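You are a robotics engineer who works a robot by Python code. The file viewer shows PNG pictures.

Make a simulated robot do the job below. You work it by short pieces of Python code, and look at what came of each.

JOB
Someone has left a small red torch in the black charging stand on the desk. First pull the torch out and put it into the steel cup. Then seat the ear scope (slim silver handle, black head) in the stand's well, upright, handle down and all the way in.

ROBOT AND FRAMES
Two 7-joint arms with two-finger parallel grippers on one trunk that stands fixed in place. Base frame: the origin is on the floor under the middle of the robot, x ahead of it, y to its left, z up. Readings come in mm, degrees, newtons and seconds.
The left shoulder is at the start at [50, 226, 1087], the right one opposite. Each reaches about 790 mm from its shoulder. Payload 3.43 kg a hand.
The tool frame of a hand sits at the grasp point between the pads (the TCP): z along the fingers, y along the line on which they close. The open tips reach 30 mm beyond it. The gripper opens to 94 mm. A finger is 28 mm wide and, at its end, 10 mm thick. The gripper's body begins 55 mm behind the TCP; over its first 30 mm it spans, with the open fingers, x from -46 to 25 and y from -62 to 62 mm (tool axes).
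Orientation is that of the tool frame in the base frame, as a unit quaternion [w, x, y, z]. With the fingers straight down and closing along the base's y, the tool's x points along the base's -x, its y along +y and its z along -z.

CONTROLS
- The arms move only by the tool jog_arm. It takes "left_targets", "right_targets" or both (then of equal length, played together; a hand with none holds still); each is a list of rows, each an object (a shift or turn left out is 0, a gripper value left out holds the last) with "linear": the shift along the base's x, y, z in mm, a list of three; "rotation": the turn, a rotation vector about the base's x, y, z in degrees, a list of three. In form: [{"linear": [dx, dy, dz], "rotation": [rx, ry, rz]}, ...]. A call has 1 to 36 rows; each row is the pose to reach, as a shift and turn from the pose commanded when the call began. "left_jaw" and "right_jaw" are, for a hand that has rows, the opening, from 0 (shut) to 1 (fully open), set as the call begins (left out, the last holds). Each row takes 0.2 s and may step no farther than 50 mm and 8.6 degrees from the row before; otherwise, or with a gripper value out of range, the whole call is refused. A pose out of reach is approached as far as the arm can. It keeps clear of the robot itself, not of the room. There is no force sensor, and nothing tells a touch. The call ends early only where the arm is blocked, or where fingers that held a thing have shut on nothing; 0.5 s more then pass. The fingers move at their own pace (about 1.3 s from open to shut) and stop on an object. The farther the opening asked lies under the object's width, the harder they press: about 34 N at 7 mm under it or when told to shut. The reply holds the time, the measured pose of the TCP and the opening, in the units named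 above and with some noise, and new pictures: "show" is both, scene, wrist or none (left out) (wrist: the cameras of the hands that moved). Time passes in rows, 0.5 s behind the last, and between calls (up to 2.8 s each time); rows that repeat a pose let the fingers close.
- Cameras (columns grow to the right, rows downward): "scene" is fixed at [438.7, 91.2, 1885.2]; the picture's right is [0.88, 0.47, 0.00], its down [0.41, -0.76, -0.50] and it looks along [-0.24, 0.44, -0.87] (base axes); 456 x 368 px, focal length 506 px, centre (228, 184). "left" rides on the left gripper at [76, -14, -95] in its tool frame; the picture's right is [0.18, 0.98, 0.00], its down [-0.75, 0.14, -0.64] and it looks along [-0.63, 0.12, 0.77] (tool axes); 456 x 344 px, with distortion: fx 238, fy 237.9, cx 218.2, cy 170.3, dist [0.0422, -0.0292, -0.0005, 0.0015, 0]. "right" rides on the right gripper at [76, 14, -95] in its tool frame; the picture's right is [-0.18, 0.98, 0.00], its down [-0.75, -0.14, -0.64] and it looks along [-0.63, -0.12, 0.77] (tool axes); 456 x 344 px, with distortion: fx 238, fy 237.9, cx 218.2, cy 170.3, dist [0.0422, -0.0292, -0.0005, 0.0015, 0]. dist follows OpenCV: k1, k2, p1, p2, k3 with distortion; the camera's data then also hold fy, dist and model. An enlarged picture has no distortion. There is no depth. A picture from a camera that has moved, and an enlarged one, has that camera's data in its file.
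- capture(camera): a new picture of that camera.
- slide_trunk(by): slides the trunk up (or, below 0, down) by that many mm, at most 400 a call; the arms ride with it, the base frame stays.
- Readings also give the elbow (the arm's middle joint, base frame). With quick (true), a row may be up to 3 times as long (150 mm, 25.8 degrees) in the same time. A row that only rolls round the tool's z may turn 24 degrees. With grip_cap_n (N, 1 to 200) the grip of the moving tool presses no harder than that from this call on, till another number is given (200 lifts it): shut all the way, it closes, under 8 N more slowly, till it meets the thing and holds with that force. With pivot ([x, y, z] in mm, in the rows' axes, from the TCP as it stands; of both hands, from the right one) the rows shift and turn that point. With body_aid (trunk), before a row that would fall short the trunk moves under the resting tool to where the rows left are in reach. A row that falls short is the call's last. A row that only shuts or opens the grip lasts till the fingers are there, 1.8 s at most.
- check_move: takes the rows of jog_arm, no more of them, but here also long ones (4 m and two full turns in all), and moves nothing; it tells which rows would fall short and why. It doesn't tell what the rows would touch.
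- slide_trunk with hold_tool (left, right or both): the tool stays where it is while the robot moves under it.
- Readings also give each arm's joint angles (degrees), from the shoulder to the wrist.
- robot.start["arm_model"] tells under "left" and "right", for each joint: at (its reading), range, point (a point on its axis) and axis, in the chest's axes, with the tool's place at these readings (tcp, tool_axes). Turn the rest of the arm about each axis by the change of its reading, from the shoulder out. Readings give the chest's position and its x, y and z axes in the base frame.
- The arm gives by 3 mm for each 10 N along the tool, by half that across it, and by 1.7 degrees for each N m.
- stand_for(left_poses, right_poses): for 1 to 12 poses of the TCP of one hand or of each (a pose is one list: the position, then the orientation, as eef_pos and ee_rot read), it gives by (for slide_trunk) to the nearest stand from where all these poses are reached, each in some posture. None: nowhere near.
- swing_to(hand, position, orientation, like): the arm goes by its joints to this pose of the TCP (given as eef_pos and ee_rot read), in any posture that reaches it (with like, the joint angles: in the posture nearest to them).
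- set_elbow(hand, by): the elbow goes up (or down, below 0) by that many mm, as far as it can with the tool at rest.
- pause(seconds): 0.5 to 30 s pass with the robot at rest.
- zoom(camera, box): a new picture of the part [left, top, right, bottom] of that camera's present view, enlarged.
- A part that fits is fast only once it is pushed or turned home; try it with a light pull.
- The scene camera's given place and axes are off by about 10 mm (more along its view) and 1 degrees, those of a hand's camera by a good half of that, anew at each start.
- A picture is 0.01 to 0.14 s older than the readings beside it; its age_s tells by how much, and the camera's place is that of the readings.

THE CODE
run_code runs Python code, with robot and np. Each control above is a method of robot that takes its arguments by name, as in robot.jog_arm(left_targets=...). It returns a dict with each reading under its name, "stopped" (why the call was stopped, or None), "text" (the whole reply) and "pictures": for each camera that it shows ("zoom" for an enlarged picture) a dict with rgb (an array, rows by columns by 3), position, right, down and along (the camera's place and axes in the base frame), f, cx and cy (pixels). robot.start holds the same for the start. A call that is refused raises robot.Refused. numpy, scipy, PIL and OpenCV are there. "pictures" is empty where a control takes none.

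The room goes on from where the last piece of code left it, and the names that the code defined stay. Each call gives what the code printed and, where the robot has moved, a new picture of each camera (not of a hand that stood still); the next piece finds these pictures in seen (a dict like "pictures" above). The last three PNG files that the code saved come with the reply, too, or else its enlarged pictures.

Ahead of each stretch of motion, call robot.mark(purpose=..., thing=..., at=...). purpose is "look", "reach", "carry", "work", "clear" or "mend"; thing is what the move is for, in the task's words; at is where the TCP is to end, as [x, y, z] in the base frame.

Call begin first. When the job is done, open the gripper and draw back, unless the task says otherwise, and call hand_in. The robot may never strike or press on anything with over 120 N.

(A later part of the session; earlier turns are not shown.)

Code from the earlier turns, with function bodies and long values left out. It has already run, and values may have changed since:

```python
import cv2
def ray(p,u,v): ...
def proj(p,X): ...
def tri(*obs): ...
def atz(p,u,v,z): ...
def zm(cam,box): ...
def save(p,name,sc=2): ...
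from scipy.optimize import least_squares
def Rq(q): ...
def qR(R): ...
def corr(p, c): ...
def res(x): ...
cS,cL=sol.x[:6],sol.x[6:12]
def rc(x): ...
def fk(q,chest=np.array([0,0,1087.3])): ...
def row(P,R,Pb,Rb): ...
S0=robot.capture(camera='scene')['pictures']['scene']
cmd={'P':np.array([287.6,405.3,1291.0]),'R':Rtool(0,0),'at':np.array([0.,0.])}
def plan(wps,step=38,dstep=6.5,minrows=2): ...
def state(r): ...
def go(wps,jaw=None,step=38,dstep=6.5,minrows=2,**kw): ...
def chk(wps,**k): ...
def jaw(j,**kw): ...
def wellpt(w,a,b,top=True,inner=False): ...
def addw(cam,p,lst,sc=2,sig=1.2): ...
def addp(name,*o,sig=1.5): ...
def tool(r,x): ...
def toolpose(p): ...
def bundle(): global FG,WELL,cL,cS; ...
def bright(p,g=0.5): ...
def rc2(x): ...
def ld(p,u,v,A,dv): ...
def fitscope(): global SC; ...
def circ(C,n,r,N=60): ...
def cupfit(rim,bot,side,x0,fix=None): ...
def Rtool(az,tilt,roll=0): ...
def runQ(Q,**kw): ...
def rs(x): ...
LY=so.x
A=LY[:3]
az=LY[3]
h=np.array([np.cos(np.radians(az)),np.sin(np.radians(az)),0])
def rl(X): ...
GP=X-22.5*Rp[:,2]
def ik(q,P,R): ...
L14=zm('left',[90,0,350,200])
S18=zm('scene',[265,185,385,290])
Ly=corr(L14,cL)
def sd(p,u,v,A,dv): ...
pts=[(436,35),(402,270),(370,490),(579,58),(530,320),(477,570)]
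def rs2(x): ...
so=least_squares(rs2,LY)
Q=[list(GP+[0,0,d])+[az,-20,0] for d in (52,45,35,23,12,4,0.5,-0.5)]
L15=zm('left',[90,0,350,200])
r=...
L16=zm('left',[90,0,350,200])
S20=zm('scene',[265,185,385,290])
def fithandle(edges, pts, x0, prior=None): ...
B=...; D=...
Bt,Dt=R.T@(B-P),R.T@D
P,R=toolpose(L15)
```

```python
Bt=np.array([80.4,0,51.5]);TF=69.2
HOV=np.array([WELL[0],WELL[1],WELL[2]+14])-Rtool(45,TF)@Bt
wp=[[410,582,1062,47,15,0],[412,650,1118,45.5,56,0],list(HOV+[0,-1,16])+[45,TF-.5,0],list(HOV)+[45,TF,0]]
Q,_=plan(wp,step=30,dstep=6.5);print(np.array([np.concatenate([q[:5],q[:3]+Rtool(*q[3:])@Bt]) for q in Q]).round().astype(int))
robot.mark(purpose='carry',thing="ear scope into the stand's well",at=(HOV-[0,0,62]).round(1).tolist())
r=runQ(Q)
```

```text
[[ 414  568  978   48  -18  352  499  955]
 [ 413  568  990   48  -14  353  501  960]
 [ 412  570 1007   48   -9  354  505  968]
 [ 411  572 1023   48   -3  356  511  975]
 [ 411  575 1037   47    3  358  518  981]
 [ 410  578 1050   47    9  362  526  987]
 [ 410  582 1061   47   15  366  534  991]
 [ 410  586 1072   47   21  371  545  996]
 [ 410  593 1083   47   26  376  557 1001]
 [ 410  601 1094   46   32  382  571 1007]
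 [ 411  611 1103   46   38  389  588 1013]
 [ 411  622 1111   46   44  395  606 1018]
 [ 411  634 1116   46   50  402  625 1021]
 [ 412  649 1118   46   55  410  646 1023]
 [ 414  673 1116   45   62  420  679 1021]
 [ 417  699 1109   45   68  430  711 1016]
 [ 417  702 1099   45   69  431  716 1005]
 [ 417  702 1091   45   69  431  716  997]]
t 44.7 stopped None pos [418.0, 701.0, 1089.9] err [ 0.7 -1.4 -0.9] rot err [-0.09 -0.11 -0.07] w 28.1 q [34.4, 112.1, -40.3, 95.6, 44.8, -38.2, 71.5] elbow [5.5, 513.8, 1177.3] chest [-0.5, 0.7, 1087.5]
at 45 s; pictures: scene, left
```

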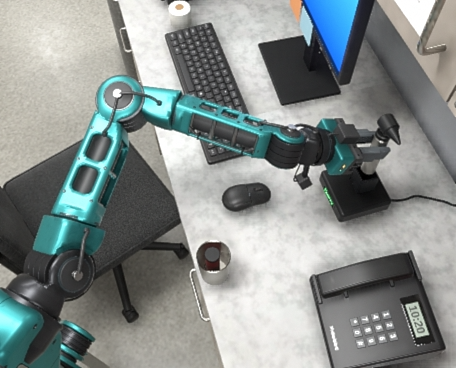

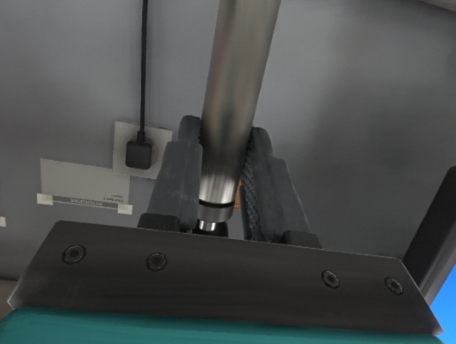

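```python
L17=zm('left',[90,0,350,200]);S21=zm('scene',[335,130,415,200]);S22=zm('scene',[300,80,456,230]);print(toolpose(L17)[0])
save(bright(L17,.7),'a.png');save(bright(S21,.6),'b.png');save(S22,'c.png')
```

```text
[ 417.22527926  701.47284149 1090.48196692]
at 45 s; pictures: a.png, b.png, c.png
```

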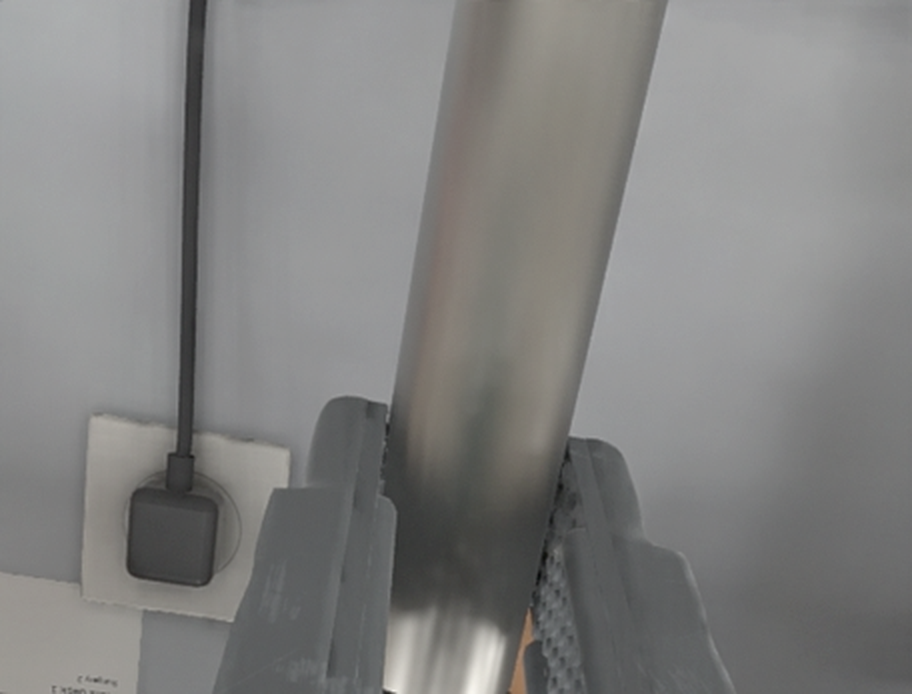

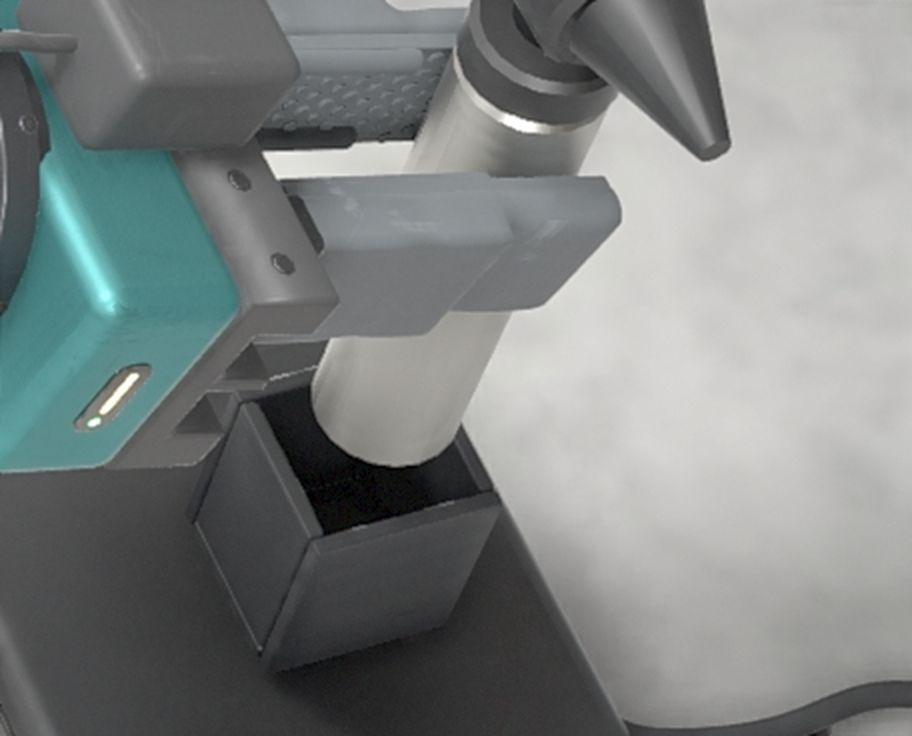

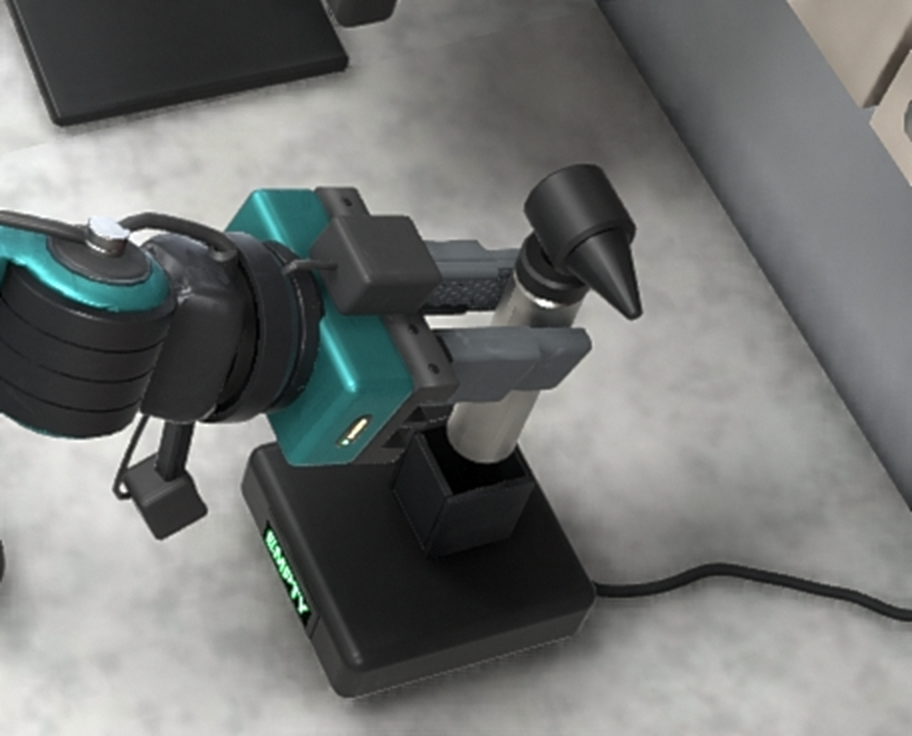

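```python
Sz=corr(S21,cS)
B,D=fithandle([(corr(L17,cL),[(455,5),(425,200),(395,390),(667,5),(622,200),(574,420)]),(Sz,[(450,60),(404,170),(329,341),(315,378),(602,122),(580,174),(512,315),(461,425)])],[(Sz,400,465,'r'),(Sz,355,457,'r'),(Sz,325,433,'r'),(Sz,440,452,'r')],(np.array([431,716,997.]),[0,0,1]),prior=0.5)
print(B.round(1),np.degrees(D[:2]).round(2),'well',WELL[:3].round(1))
print(proj(Sz,[wellpt(WELL,-1,1),wellpt(WELL,-1,-1),wellpt(WELL,1,-1)]).round(1)*2)
im=cv2.resize(bright(S21,.6),None,fx=2,fy=2,interpolation=cv2.INTER_CUBIC)
for z in (983.3,998,1116):
    cv2.polylines(im,[(proj(Sz,circ([WELL[0],WELL[1],z],[0,0,1],14.4))*2).round().astype(np.int32)],True,(255,0,0),1)
save(im,'a.png',1)
```

```text
[ 0.2  0.1  0.1  0.1 -0.   0.2  0.  -0.1  0.3 -0.  -0.2  0.2  0.1  0.3
 -0.3  0.1  0.1 -0.   0.1]
[431.5 716.2 997.3] [0.68 0.64] well [431.2 716.3 983.3]
[[233.  389.8]
 [317.4 552.4]
 [502.2 500. ]]
at 45 s; pictures: a.png
```

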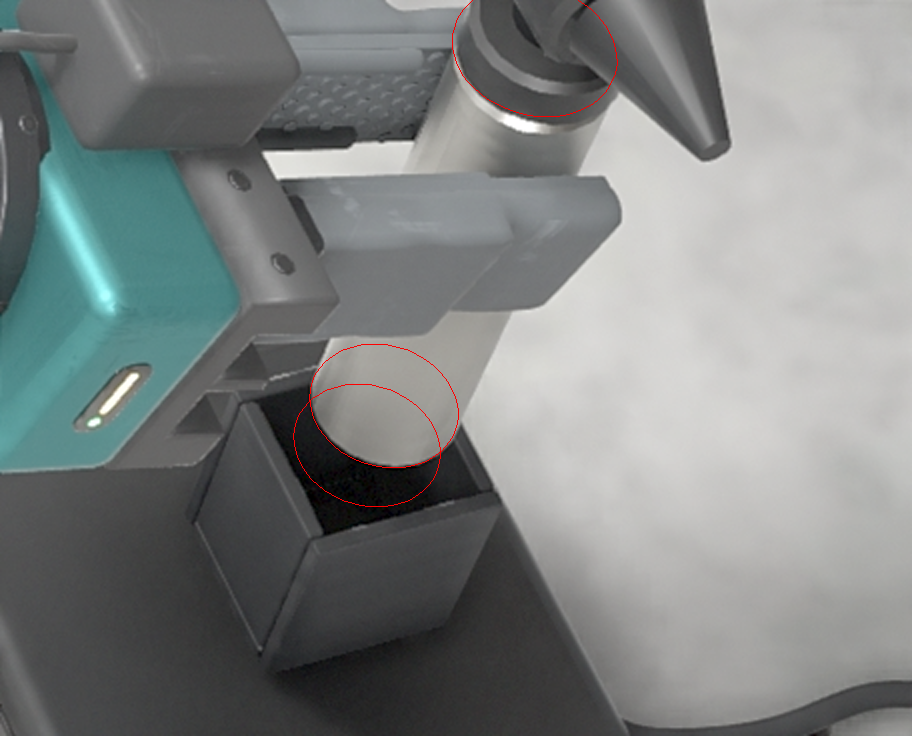

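```python
def at_bottom(z,t=70.0,dx=-0.2,dy=0.1): return list(np.array([WELL[0]+dx,WELL[1]+dy,z])-Rtool(45,t)@Bt)+[45,t,0]
r=runQ([at_bottom(z,t) for z,t in ((995,69.4),(991,69.8),(986,70),(981,70),(976,70),(970,70),(964,70),(960,70))])
def look(tag=None):
    global Lk,Sk,Sk2
    Lk=zm('left',[90,0,350,240]);Sk=zm('scene',[335,130,415,200]);Sk2=zm('scene',[300,105,430,230]);print('tool',toolpose(Lk)[0].round(1),'cmd',cmd['P'].round(1))
    save(bright(Lk,.7),'a.png');save(bright(Sk,.6),'b.png');save(Sk2,'c.png')
look()
```

```text
t 46.7 stopped None pos [416.6, 702.2, 1053.5] err [0.4 0.6 0.3] rot err [ 0.17 -0.03 -0.13] w 28.1 q [37.9, 110.1, -48.5, 97.3, 34.1, -36.9, 80.6] elbow [3.4, 518.3, 1167.8] chest [-0.5, 0.8, 1087.5]
tool [ 416.5  702.2 1052.2] cmd [ 416.2  701.6 1053.2]
at 47 s; pictures: scene, left, a.png, b.png, c.png
```

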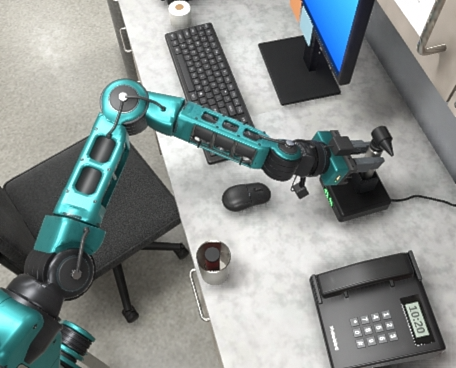

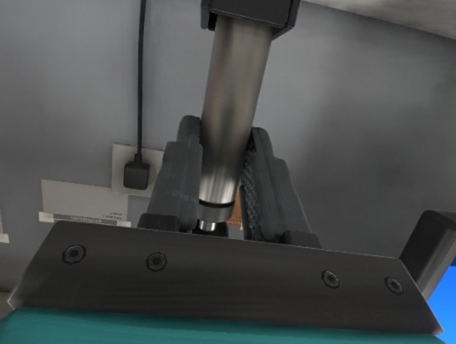

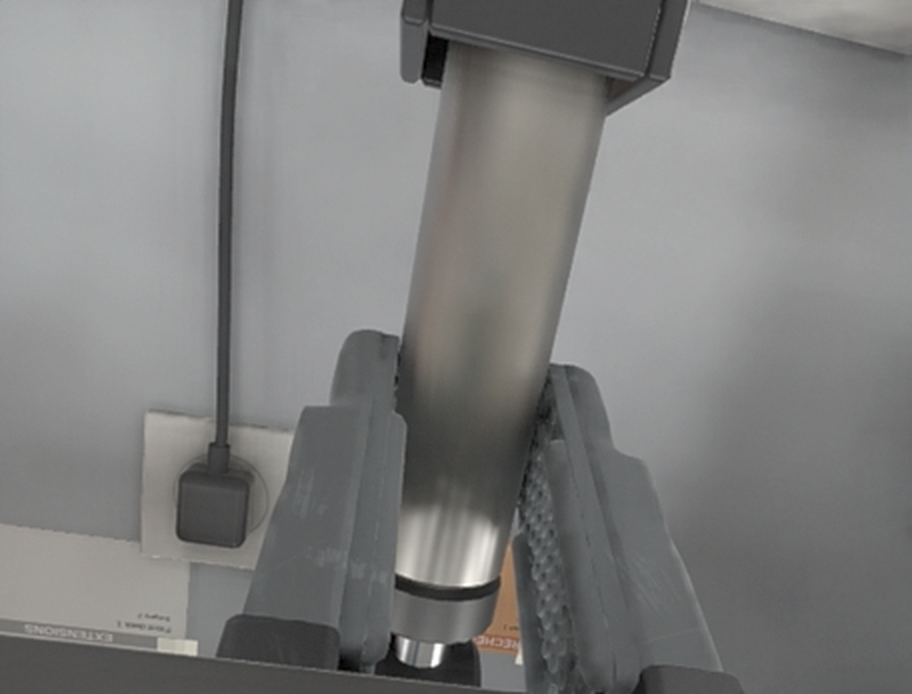

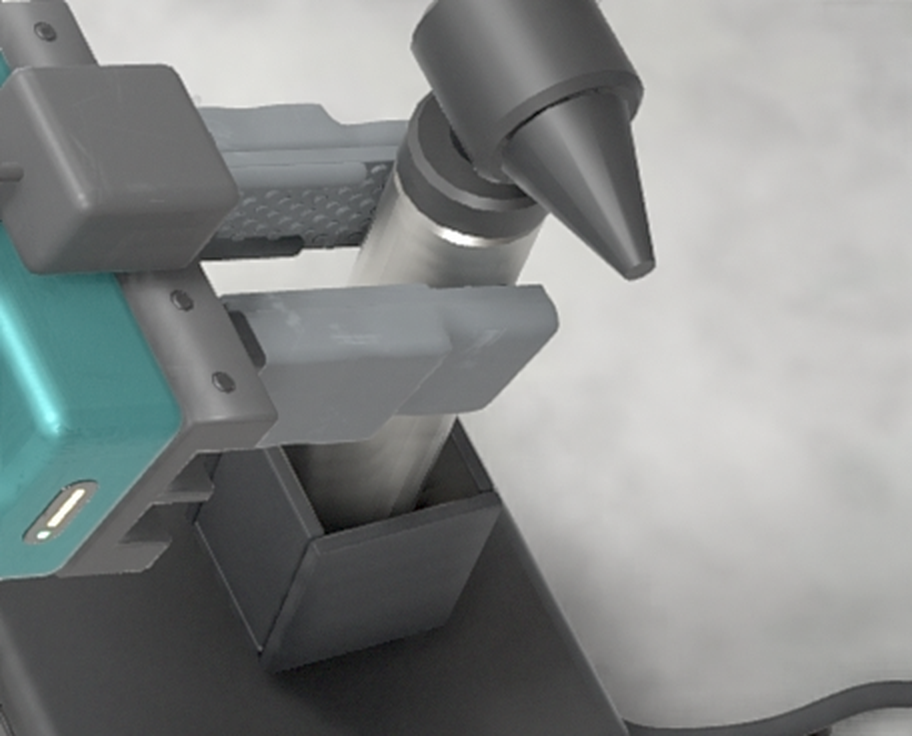

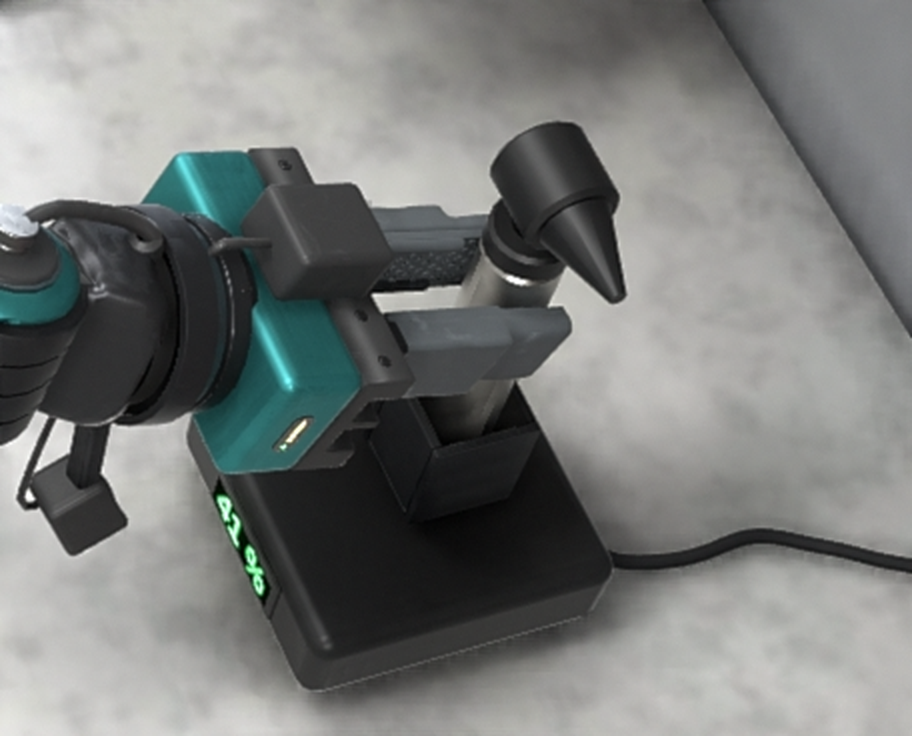

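```python
La=Lk
robot.mark(purpose='work',thing='press the ear scope home in the well',at=np.round(at_bottom(934)[:3],1).tolist())
r=runQ([at_bottom(z) for z in (957,952,947,943,940,937.5,935.5,934)])
look()
```

```text
t 48.6 stopped None pos [416.5, 701.9, 1031.9] err [0.3 0.3 4.7] rot err [ 0.23 -0.17 -0.12] w 28.1 q [39.3, 108.5, -52.6, 97.4, 28.4, -36.5, 85.5] elbow [8.8, 518.7, 1162.6] chest [-0.9, 0.1, 1087.6]
tool [ 415.9  702.7 1031.6] cmd [ 416.2  701.6 1027.2]
at 49 s; pictures: scene, left, a.png, b.png, c.png
```

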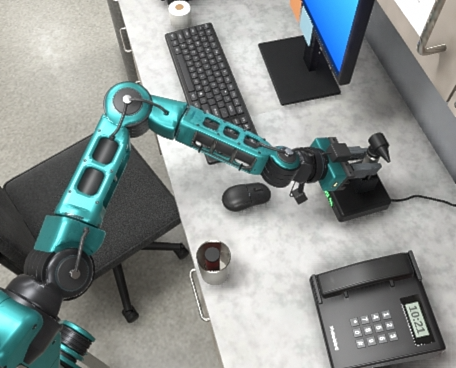

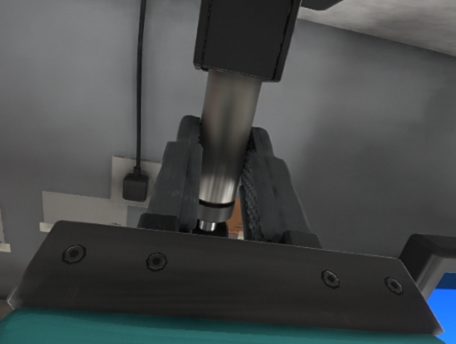

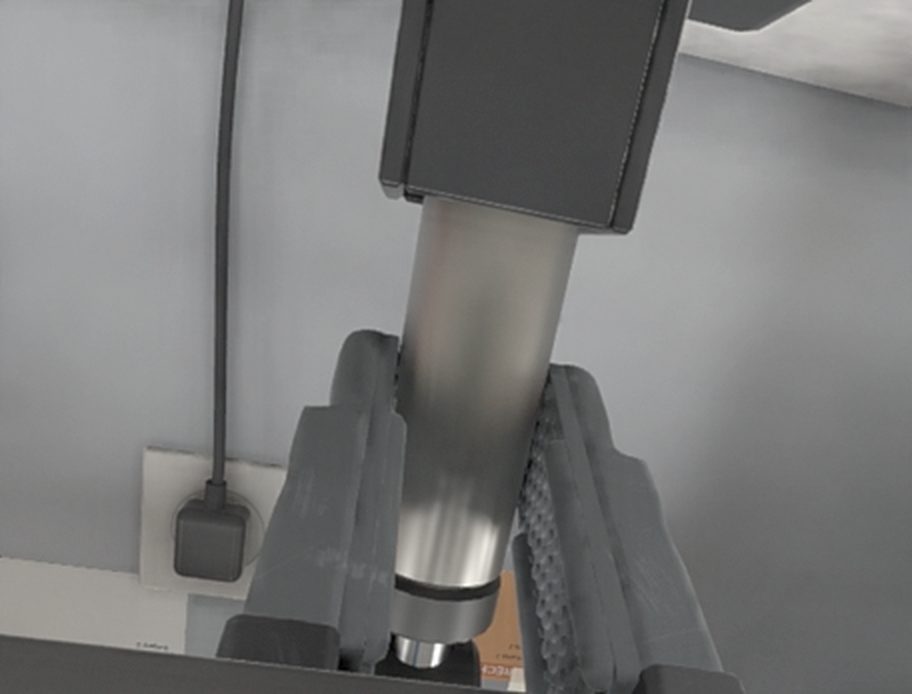

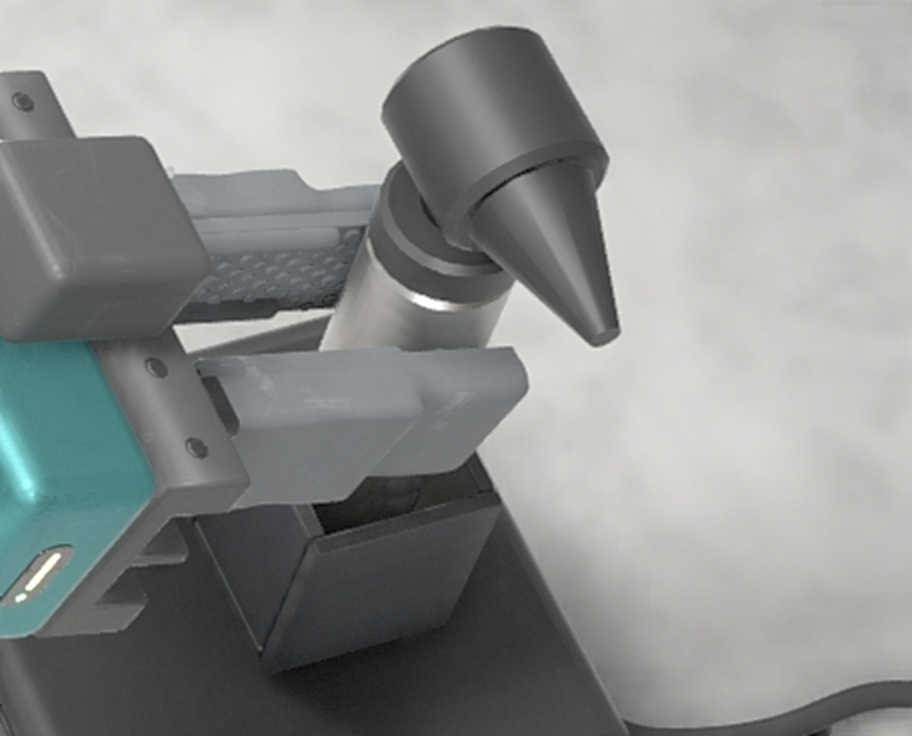

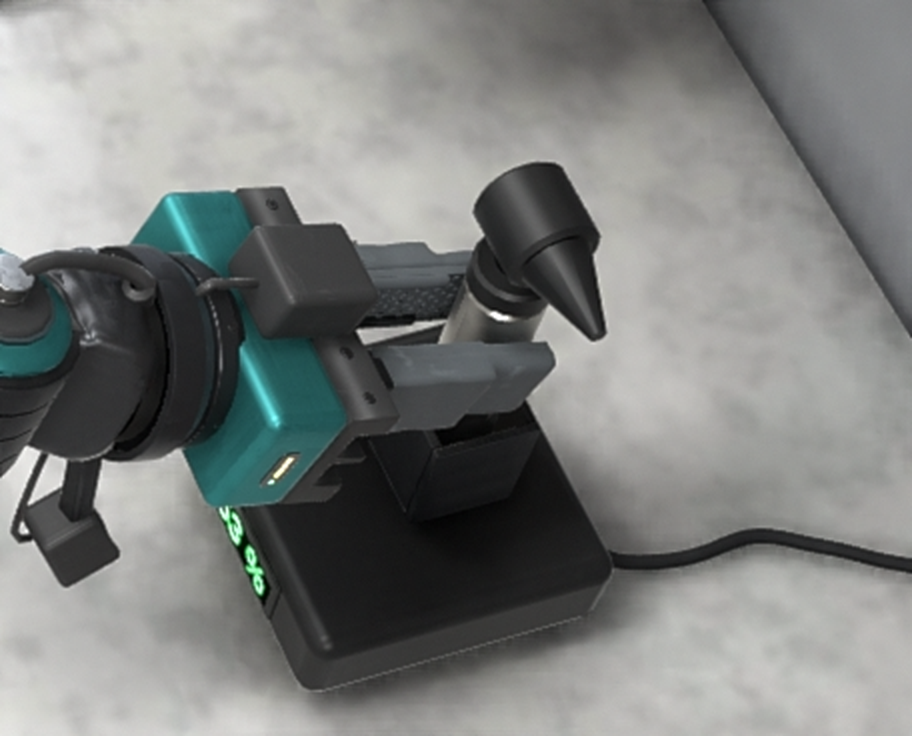

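```python
Sd=zm('scene',[312,180,350,212]);save(Sd,'a.png')
Lb=Lk
print(r['text'])
```

```text
time_s: 48.6
left_eef_pos: [416.5, 701.9, 1031.9]
left_ee_rot: [0.532, -0.312, 0.756, 0.22]
left_width: 28.1
left_joint angles: [39.3, 108.5, -52.6, 97.4, 28.4, -36.5, 85.5]
left_elbow: [8.8, 518.7, 1162.6]
right_eef_pos: [280.1, 39.2, 1228.4]
right_ee_rot: [-0.001, 0.0, 1.0, 0.001]
right_width: 94.0
right_joint angles: [128.3, 2.6, -67.7, 80.2, -52.2, 115.2, -85.9]
right_elbow: [282.5, -221.2, 1282.0]
left joints allow a turn about the tool's z of: [360.0, -100.0]
trunk travel left (down, up): [-115.0, 152.0]
chest position: [-0.9, 0.1, 1087.6]
chest axes: [[1.0, 0.0, 0.0004], [0.0, 1.0, 0.0007], [-0.0004, -0.0007, 1.0]]
at 49 s; pictures: a.png
```

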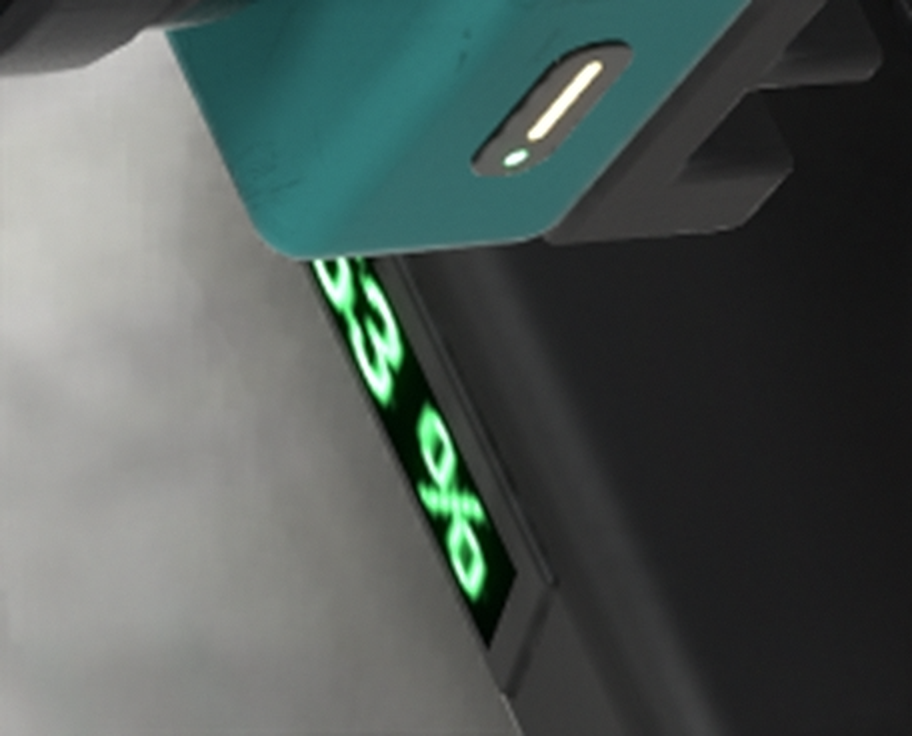

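```python
r=runQ([at_bottom(z) for z in (932.7,931.3,930)])
look();Sd=zm('scene',[312,180,350,212]);save(Sd,'c.png')
```

```text
t 49.4 stopped None pos [416.1, 701.6, 1031.8] err [-0.1 -0.   8.6] rot err [ 0.52 -0.4   0.02] w 28.1 q [39.6, 108.4, -53.1, 97.5, 27.4, -36.4, 86.3] elbow [7.0, 519.0, 1158.6] chest [-0.8, -1.9, 1085.9]
tool [ 415.6  702.3 1030.8] cmd [ 416.2  701.6 1023.2]
at 49 s; pictures: scene, a.png, b.png, c.png
```

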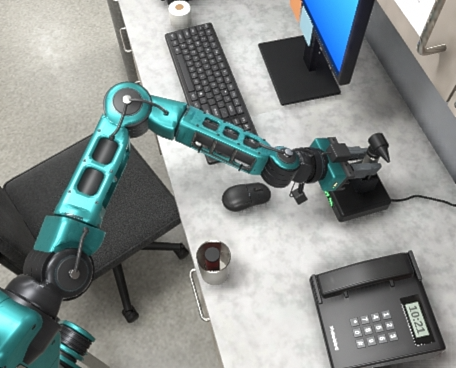

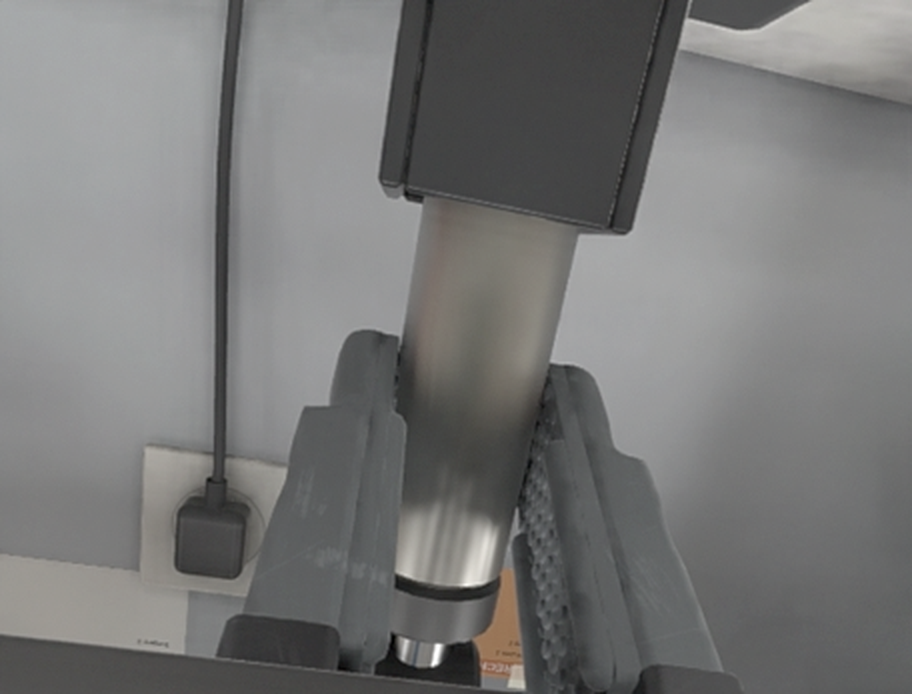

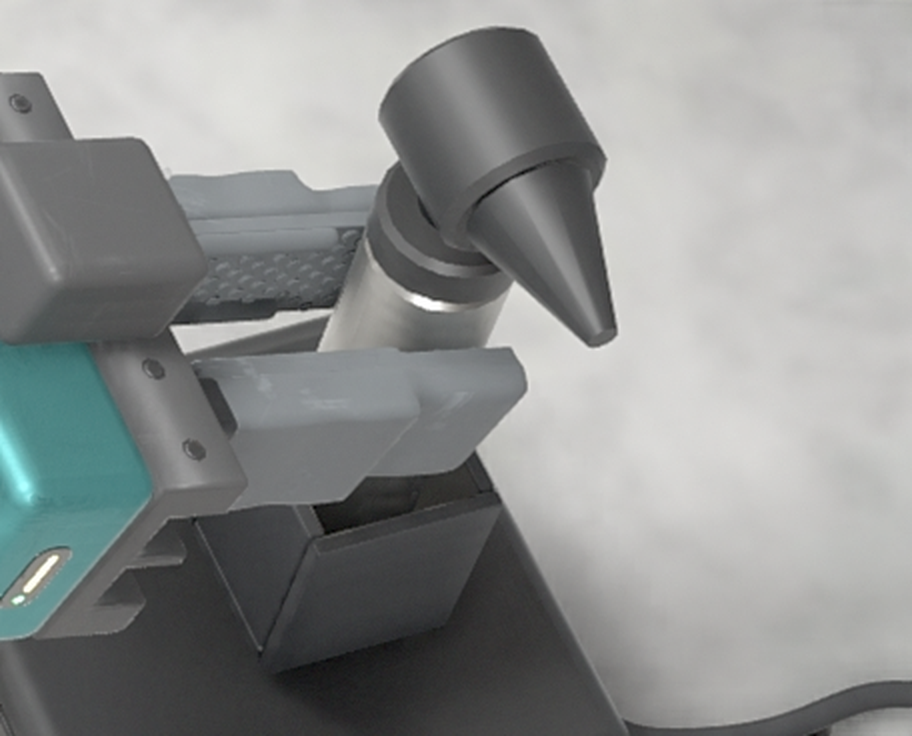

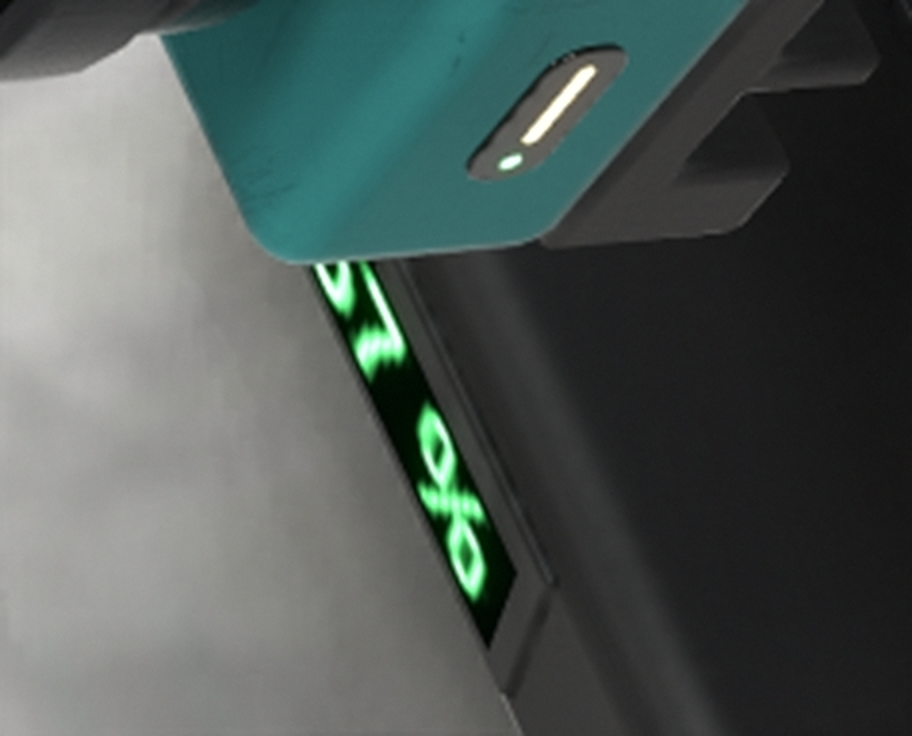

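```python
r=runQ([at_bottom(z) for z in (933,936,938)])
END=cmd['P']-110*Rtool(45,70)[:,2]+[0,0,35]
robot.mark(purpose='clear',thing='ear scope seated in the stand',at=END.round(1).tolist())
r=jaw(0.7)
if r['left_width']>55:
    Q,_=plan([list(cmd['P']-50*Rtool(45,70)[:,2])+[45,68,0],list(END)+[45,52,0]],step=22,dstep=5)
    r=runQ(Q,left_jaw=1.0)
Lf=zm('left',[90,0,350,240]);Sf=zm('scene',[305,120,425,230]);Sc=zm('scene',[175,215,265,295])
save(bright(Lf,.7),'a.png');save(Sf,'b.png');save(Sc,'c.png')
```

```text
t 50.2 stopped None pos [416.8, 701.9, 1032.0] err [0.6 0.3 0.8] rot err [ 0.22 -0.08  0.05] w 28.1 q [39.2, 108.6, -52.4, 97.6, 28.7, -36.7, 85.1] elbow [9.4, 520.3, 1157.1] chest [-0.6, 0.4, 1087.6]
t 51.2 stopped None pos [417.0, 701.5, 1032.0] err [ 0.8 -0.1  0.8] rot err [0.01 0.01 0.07] w 66.1 q [39.2, 108.6, -52.3, 97.5, 29.1, -36.7, 85.0] elbow [5.4, 517.0, 1156.1] chest [-0.6, 0.3, 1087.8]
t 53.3 stopped None pos [343.5, 629.3, 1104.6] err [0.4 0.8 0.8] rot err [-0.15  0.14 -0.31] w 94.0 q [33.2, 133.6, -40.9, 109.8, 82.0, -41.4, 56.8] elbow [-47.4, 453.9, 1263.2] chest [-1.5, -0.3, 1088.4]
at 53 s; pictures: scene, left, a.png, b.png, c.png
```

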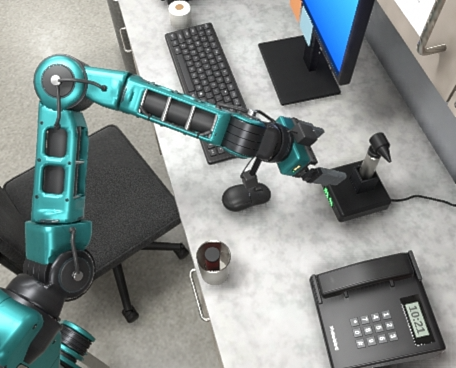

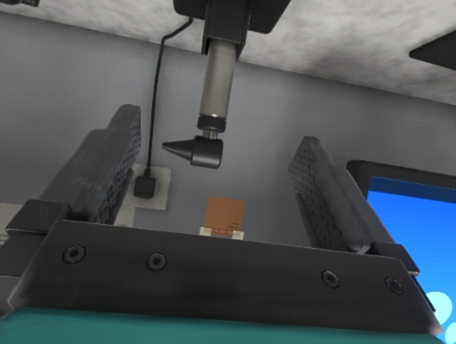

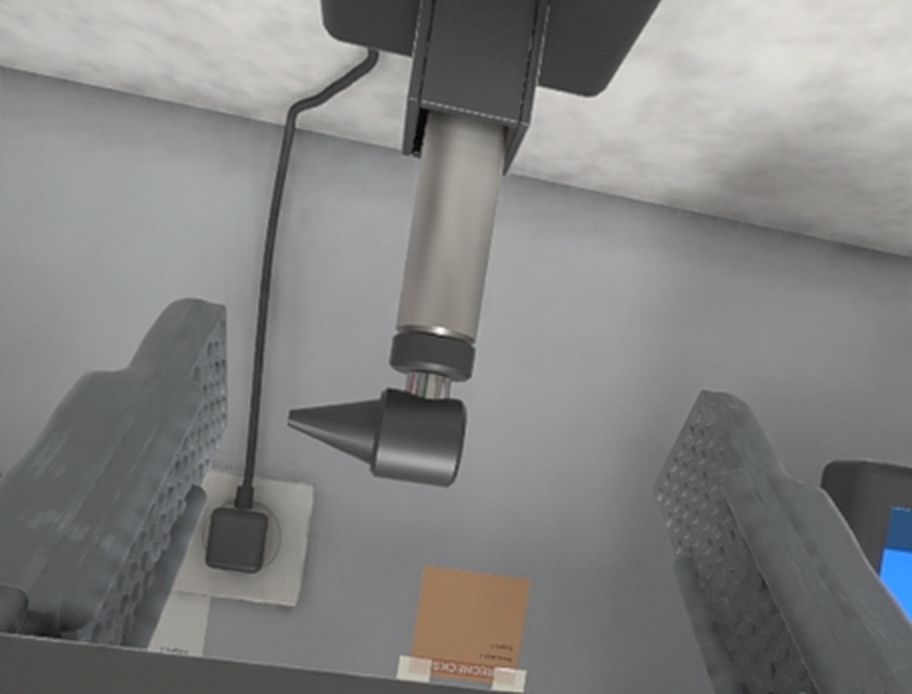

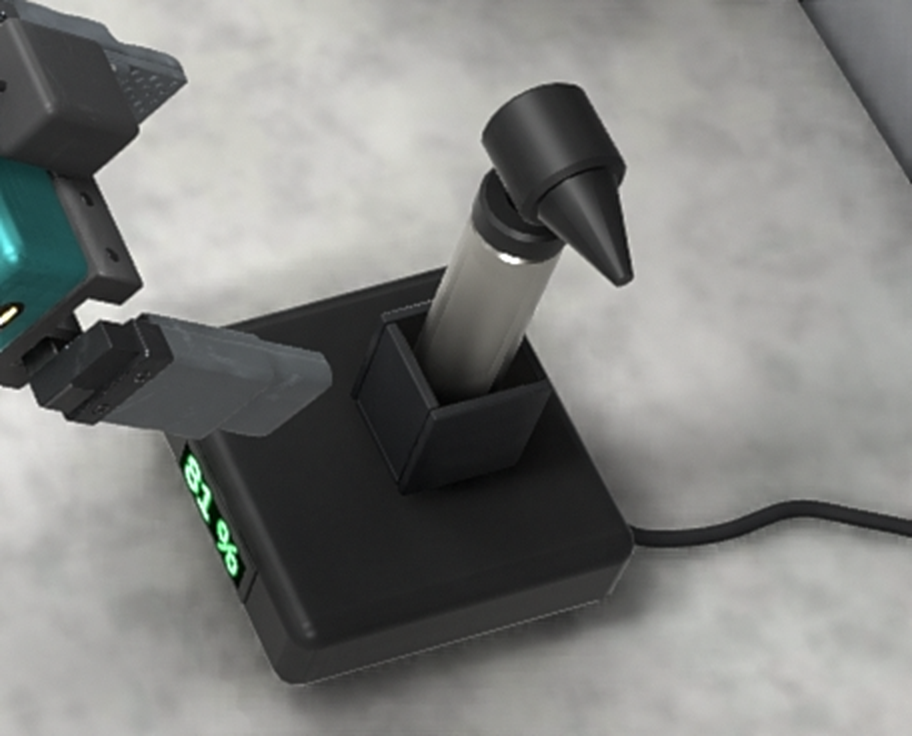

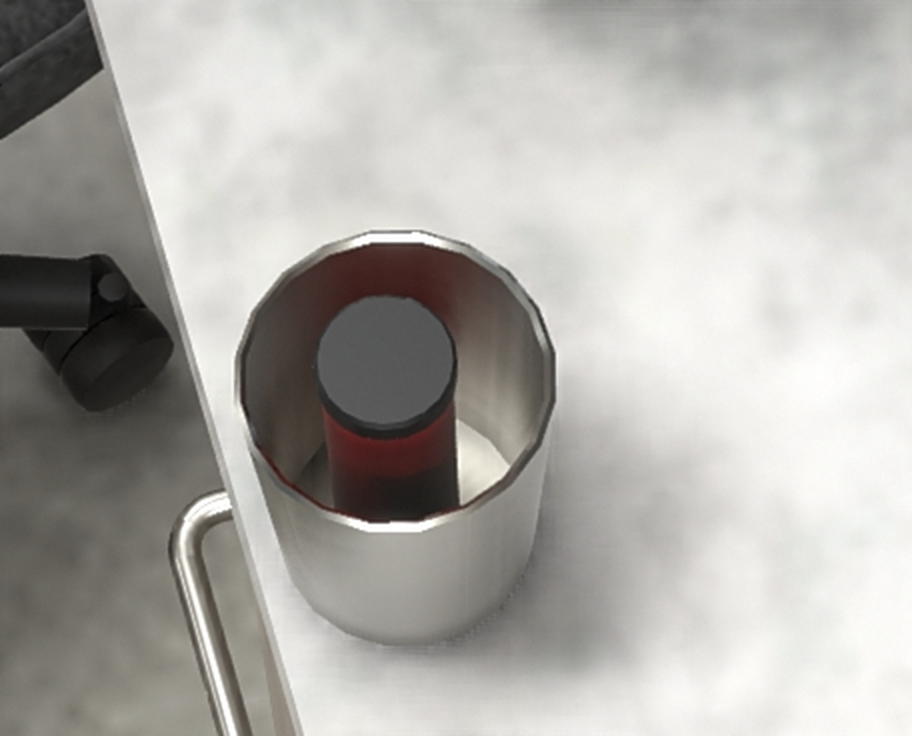

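```python
tip=tri((corr(Lf,cL),289/2,418/2),(corr(Sf,cS),624/2,279/2));print('tip',tip,'foot z',tip[0][2]-(SC[2]-SC[7]))
B,D=fithandle([(corr(Lf,cL),[(427,120),(397,320),(505,135),(477,330)]),(corr(Sf,cS),[(468,230),(425,330),(553,270),(500,375)])],[],(np.array([431,716,938.]),[0,0,1]),prior=1)
print(B.round(1),np.degrees(D[:2]).round(1))
c=atz(corr(Sc,cS),395/2,381/2,976);print('cup',c,np.linalg.norm(c[:2]-[245.3,402.4]).round(1))
Se=robot.capture(camera='scene')['pictures']['scene'];save(np.hstack([S0['rgb'],Se['rgb']]),'a.png',2)
```

```text
tip (array([ 464.2,  685.8, 1088. ]), [0.5, 0.5]) foot z 938.3143409458258
[-0.5 -0.1 -0.6 -0.2 -0.6 -1.1 -0.8 -1.1  0. ]
[429.6 715.1 938.1] [1.3 1.7]
cup [236.5 404.8 976. ] 9.1
at 53 s; pictures: a.png
```

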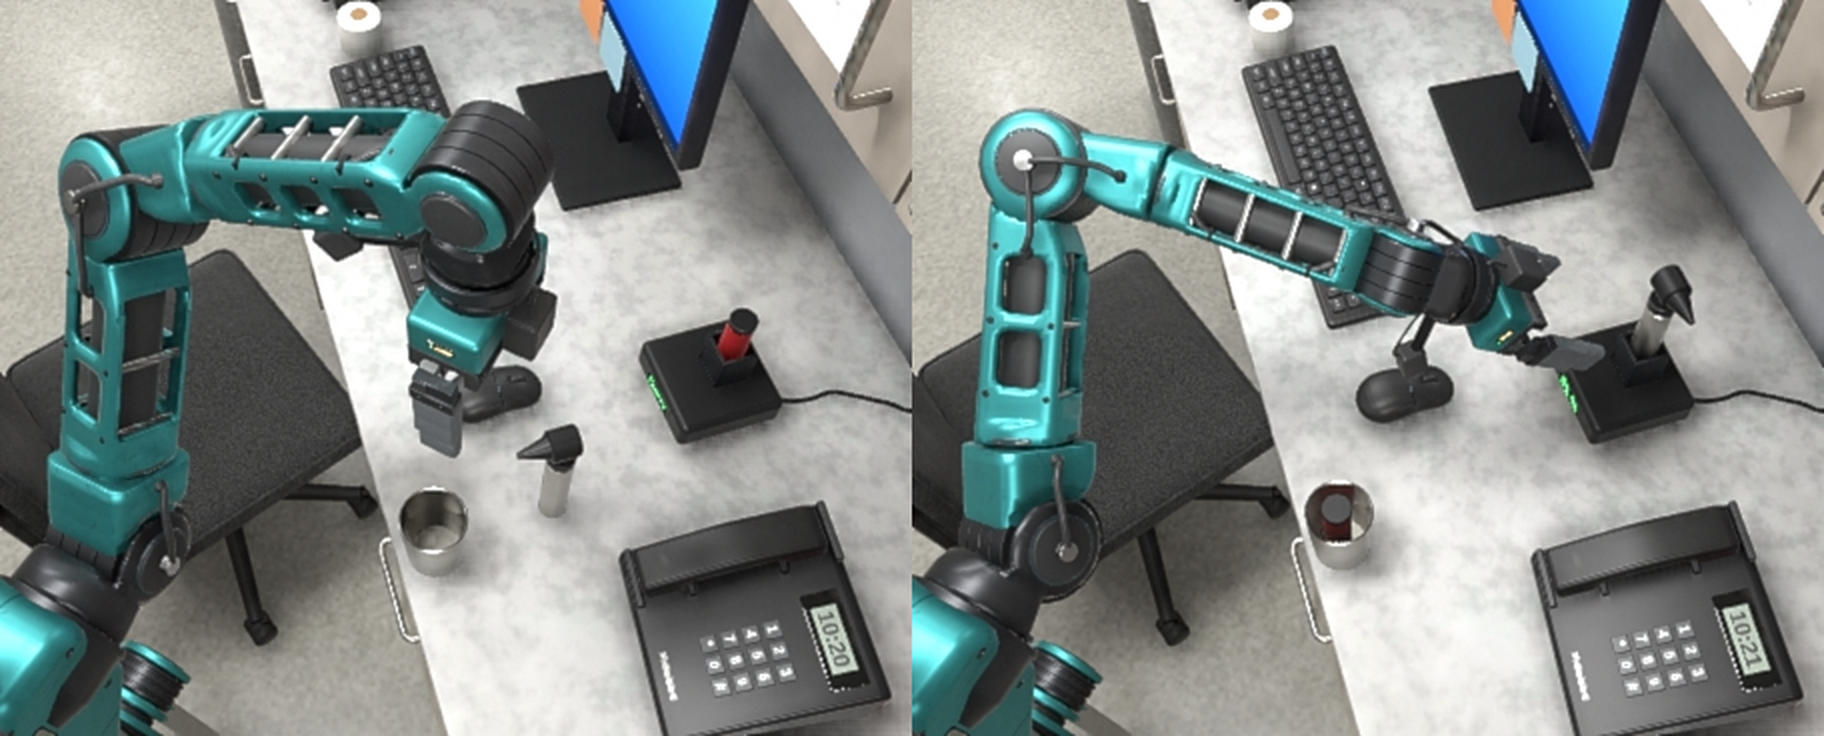

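Request:
hand_in()

```text
Handed in.
```

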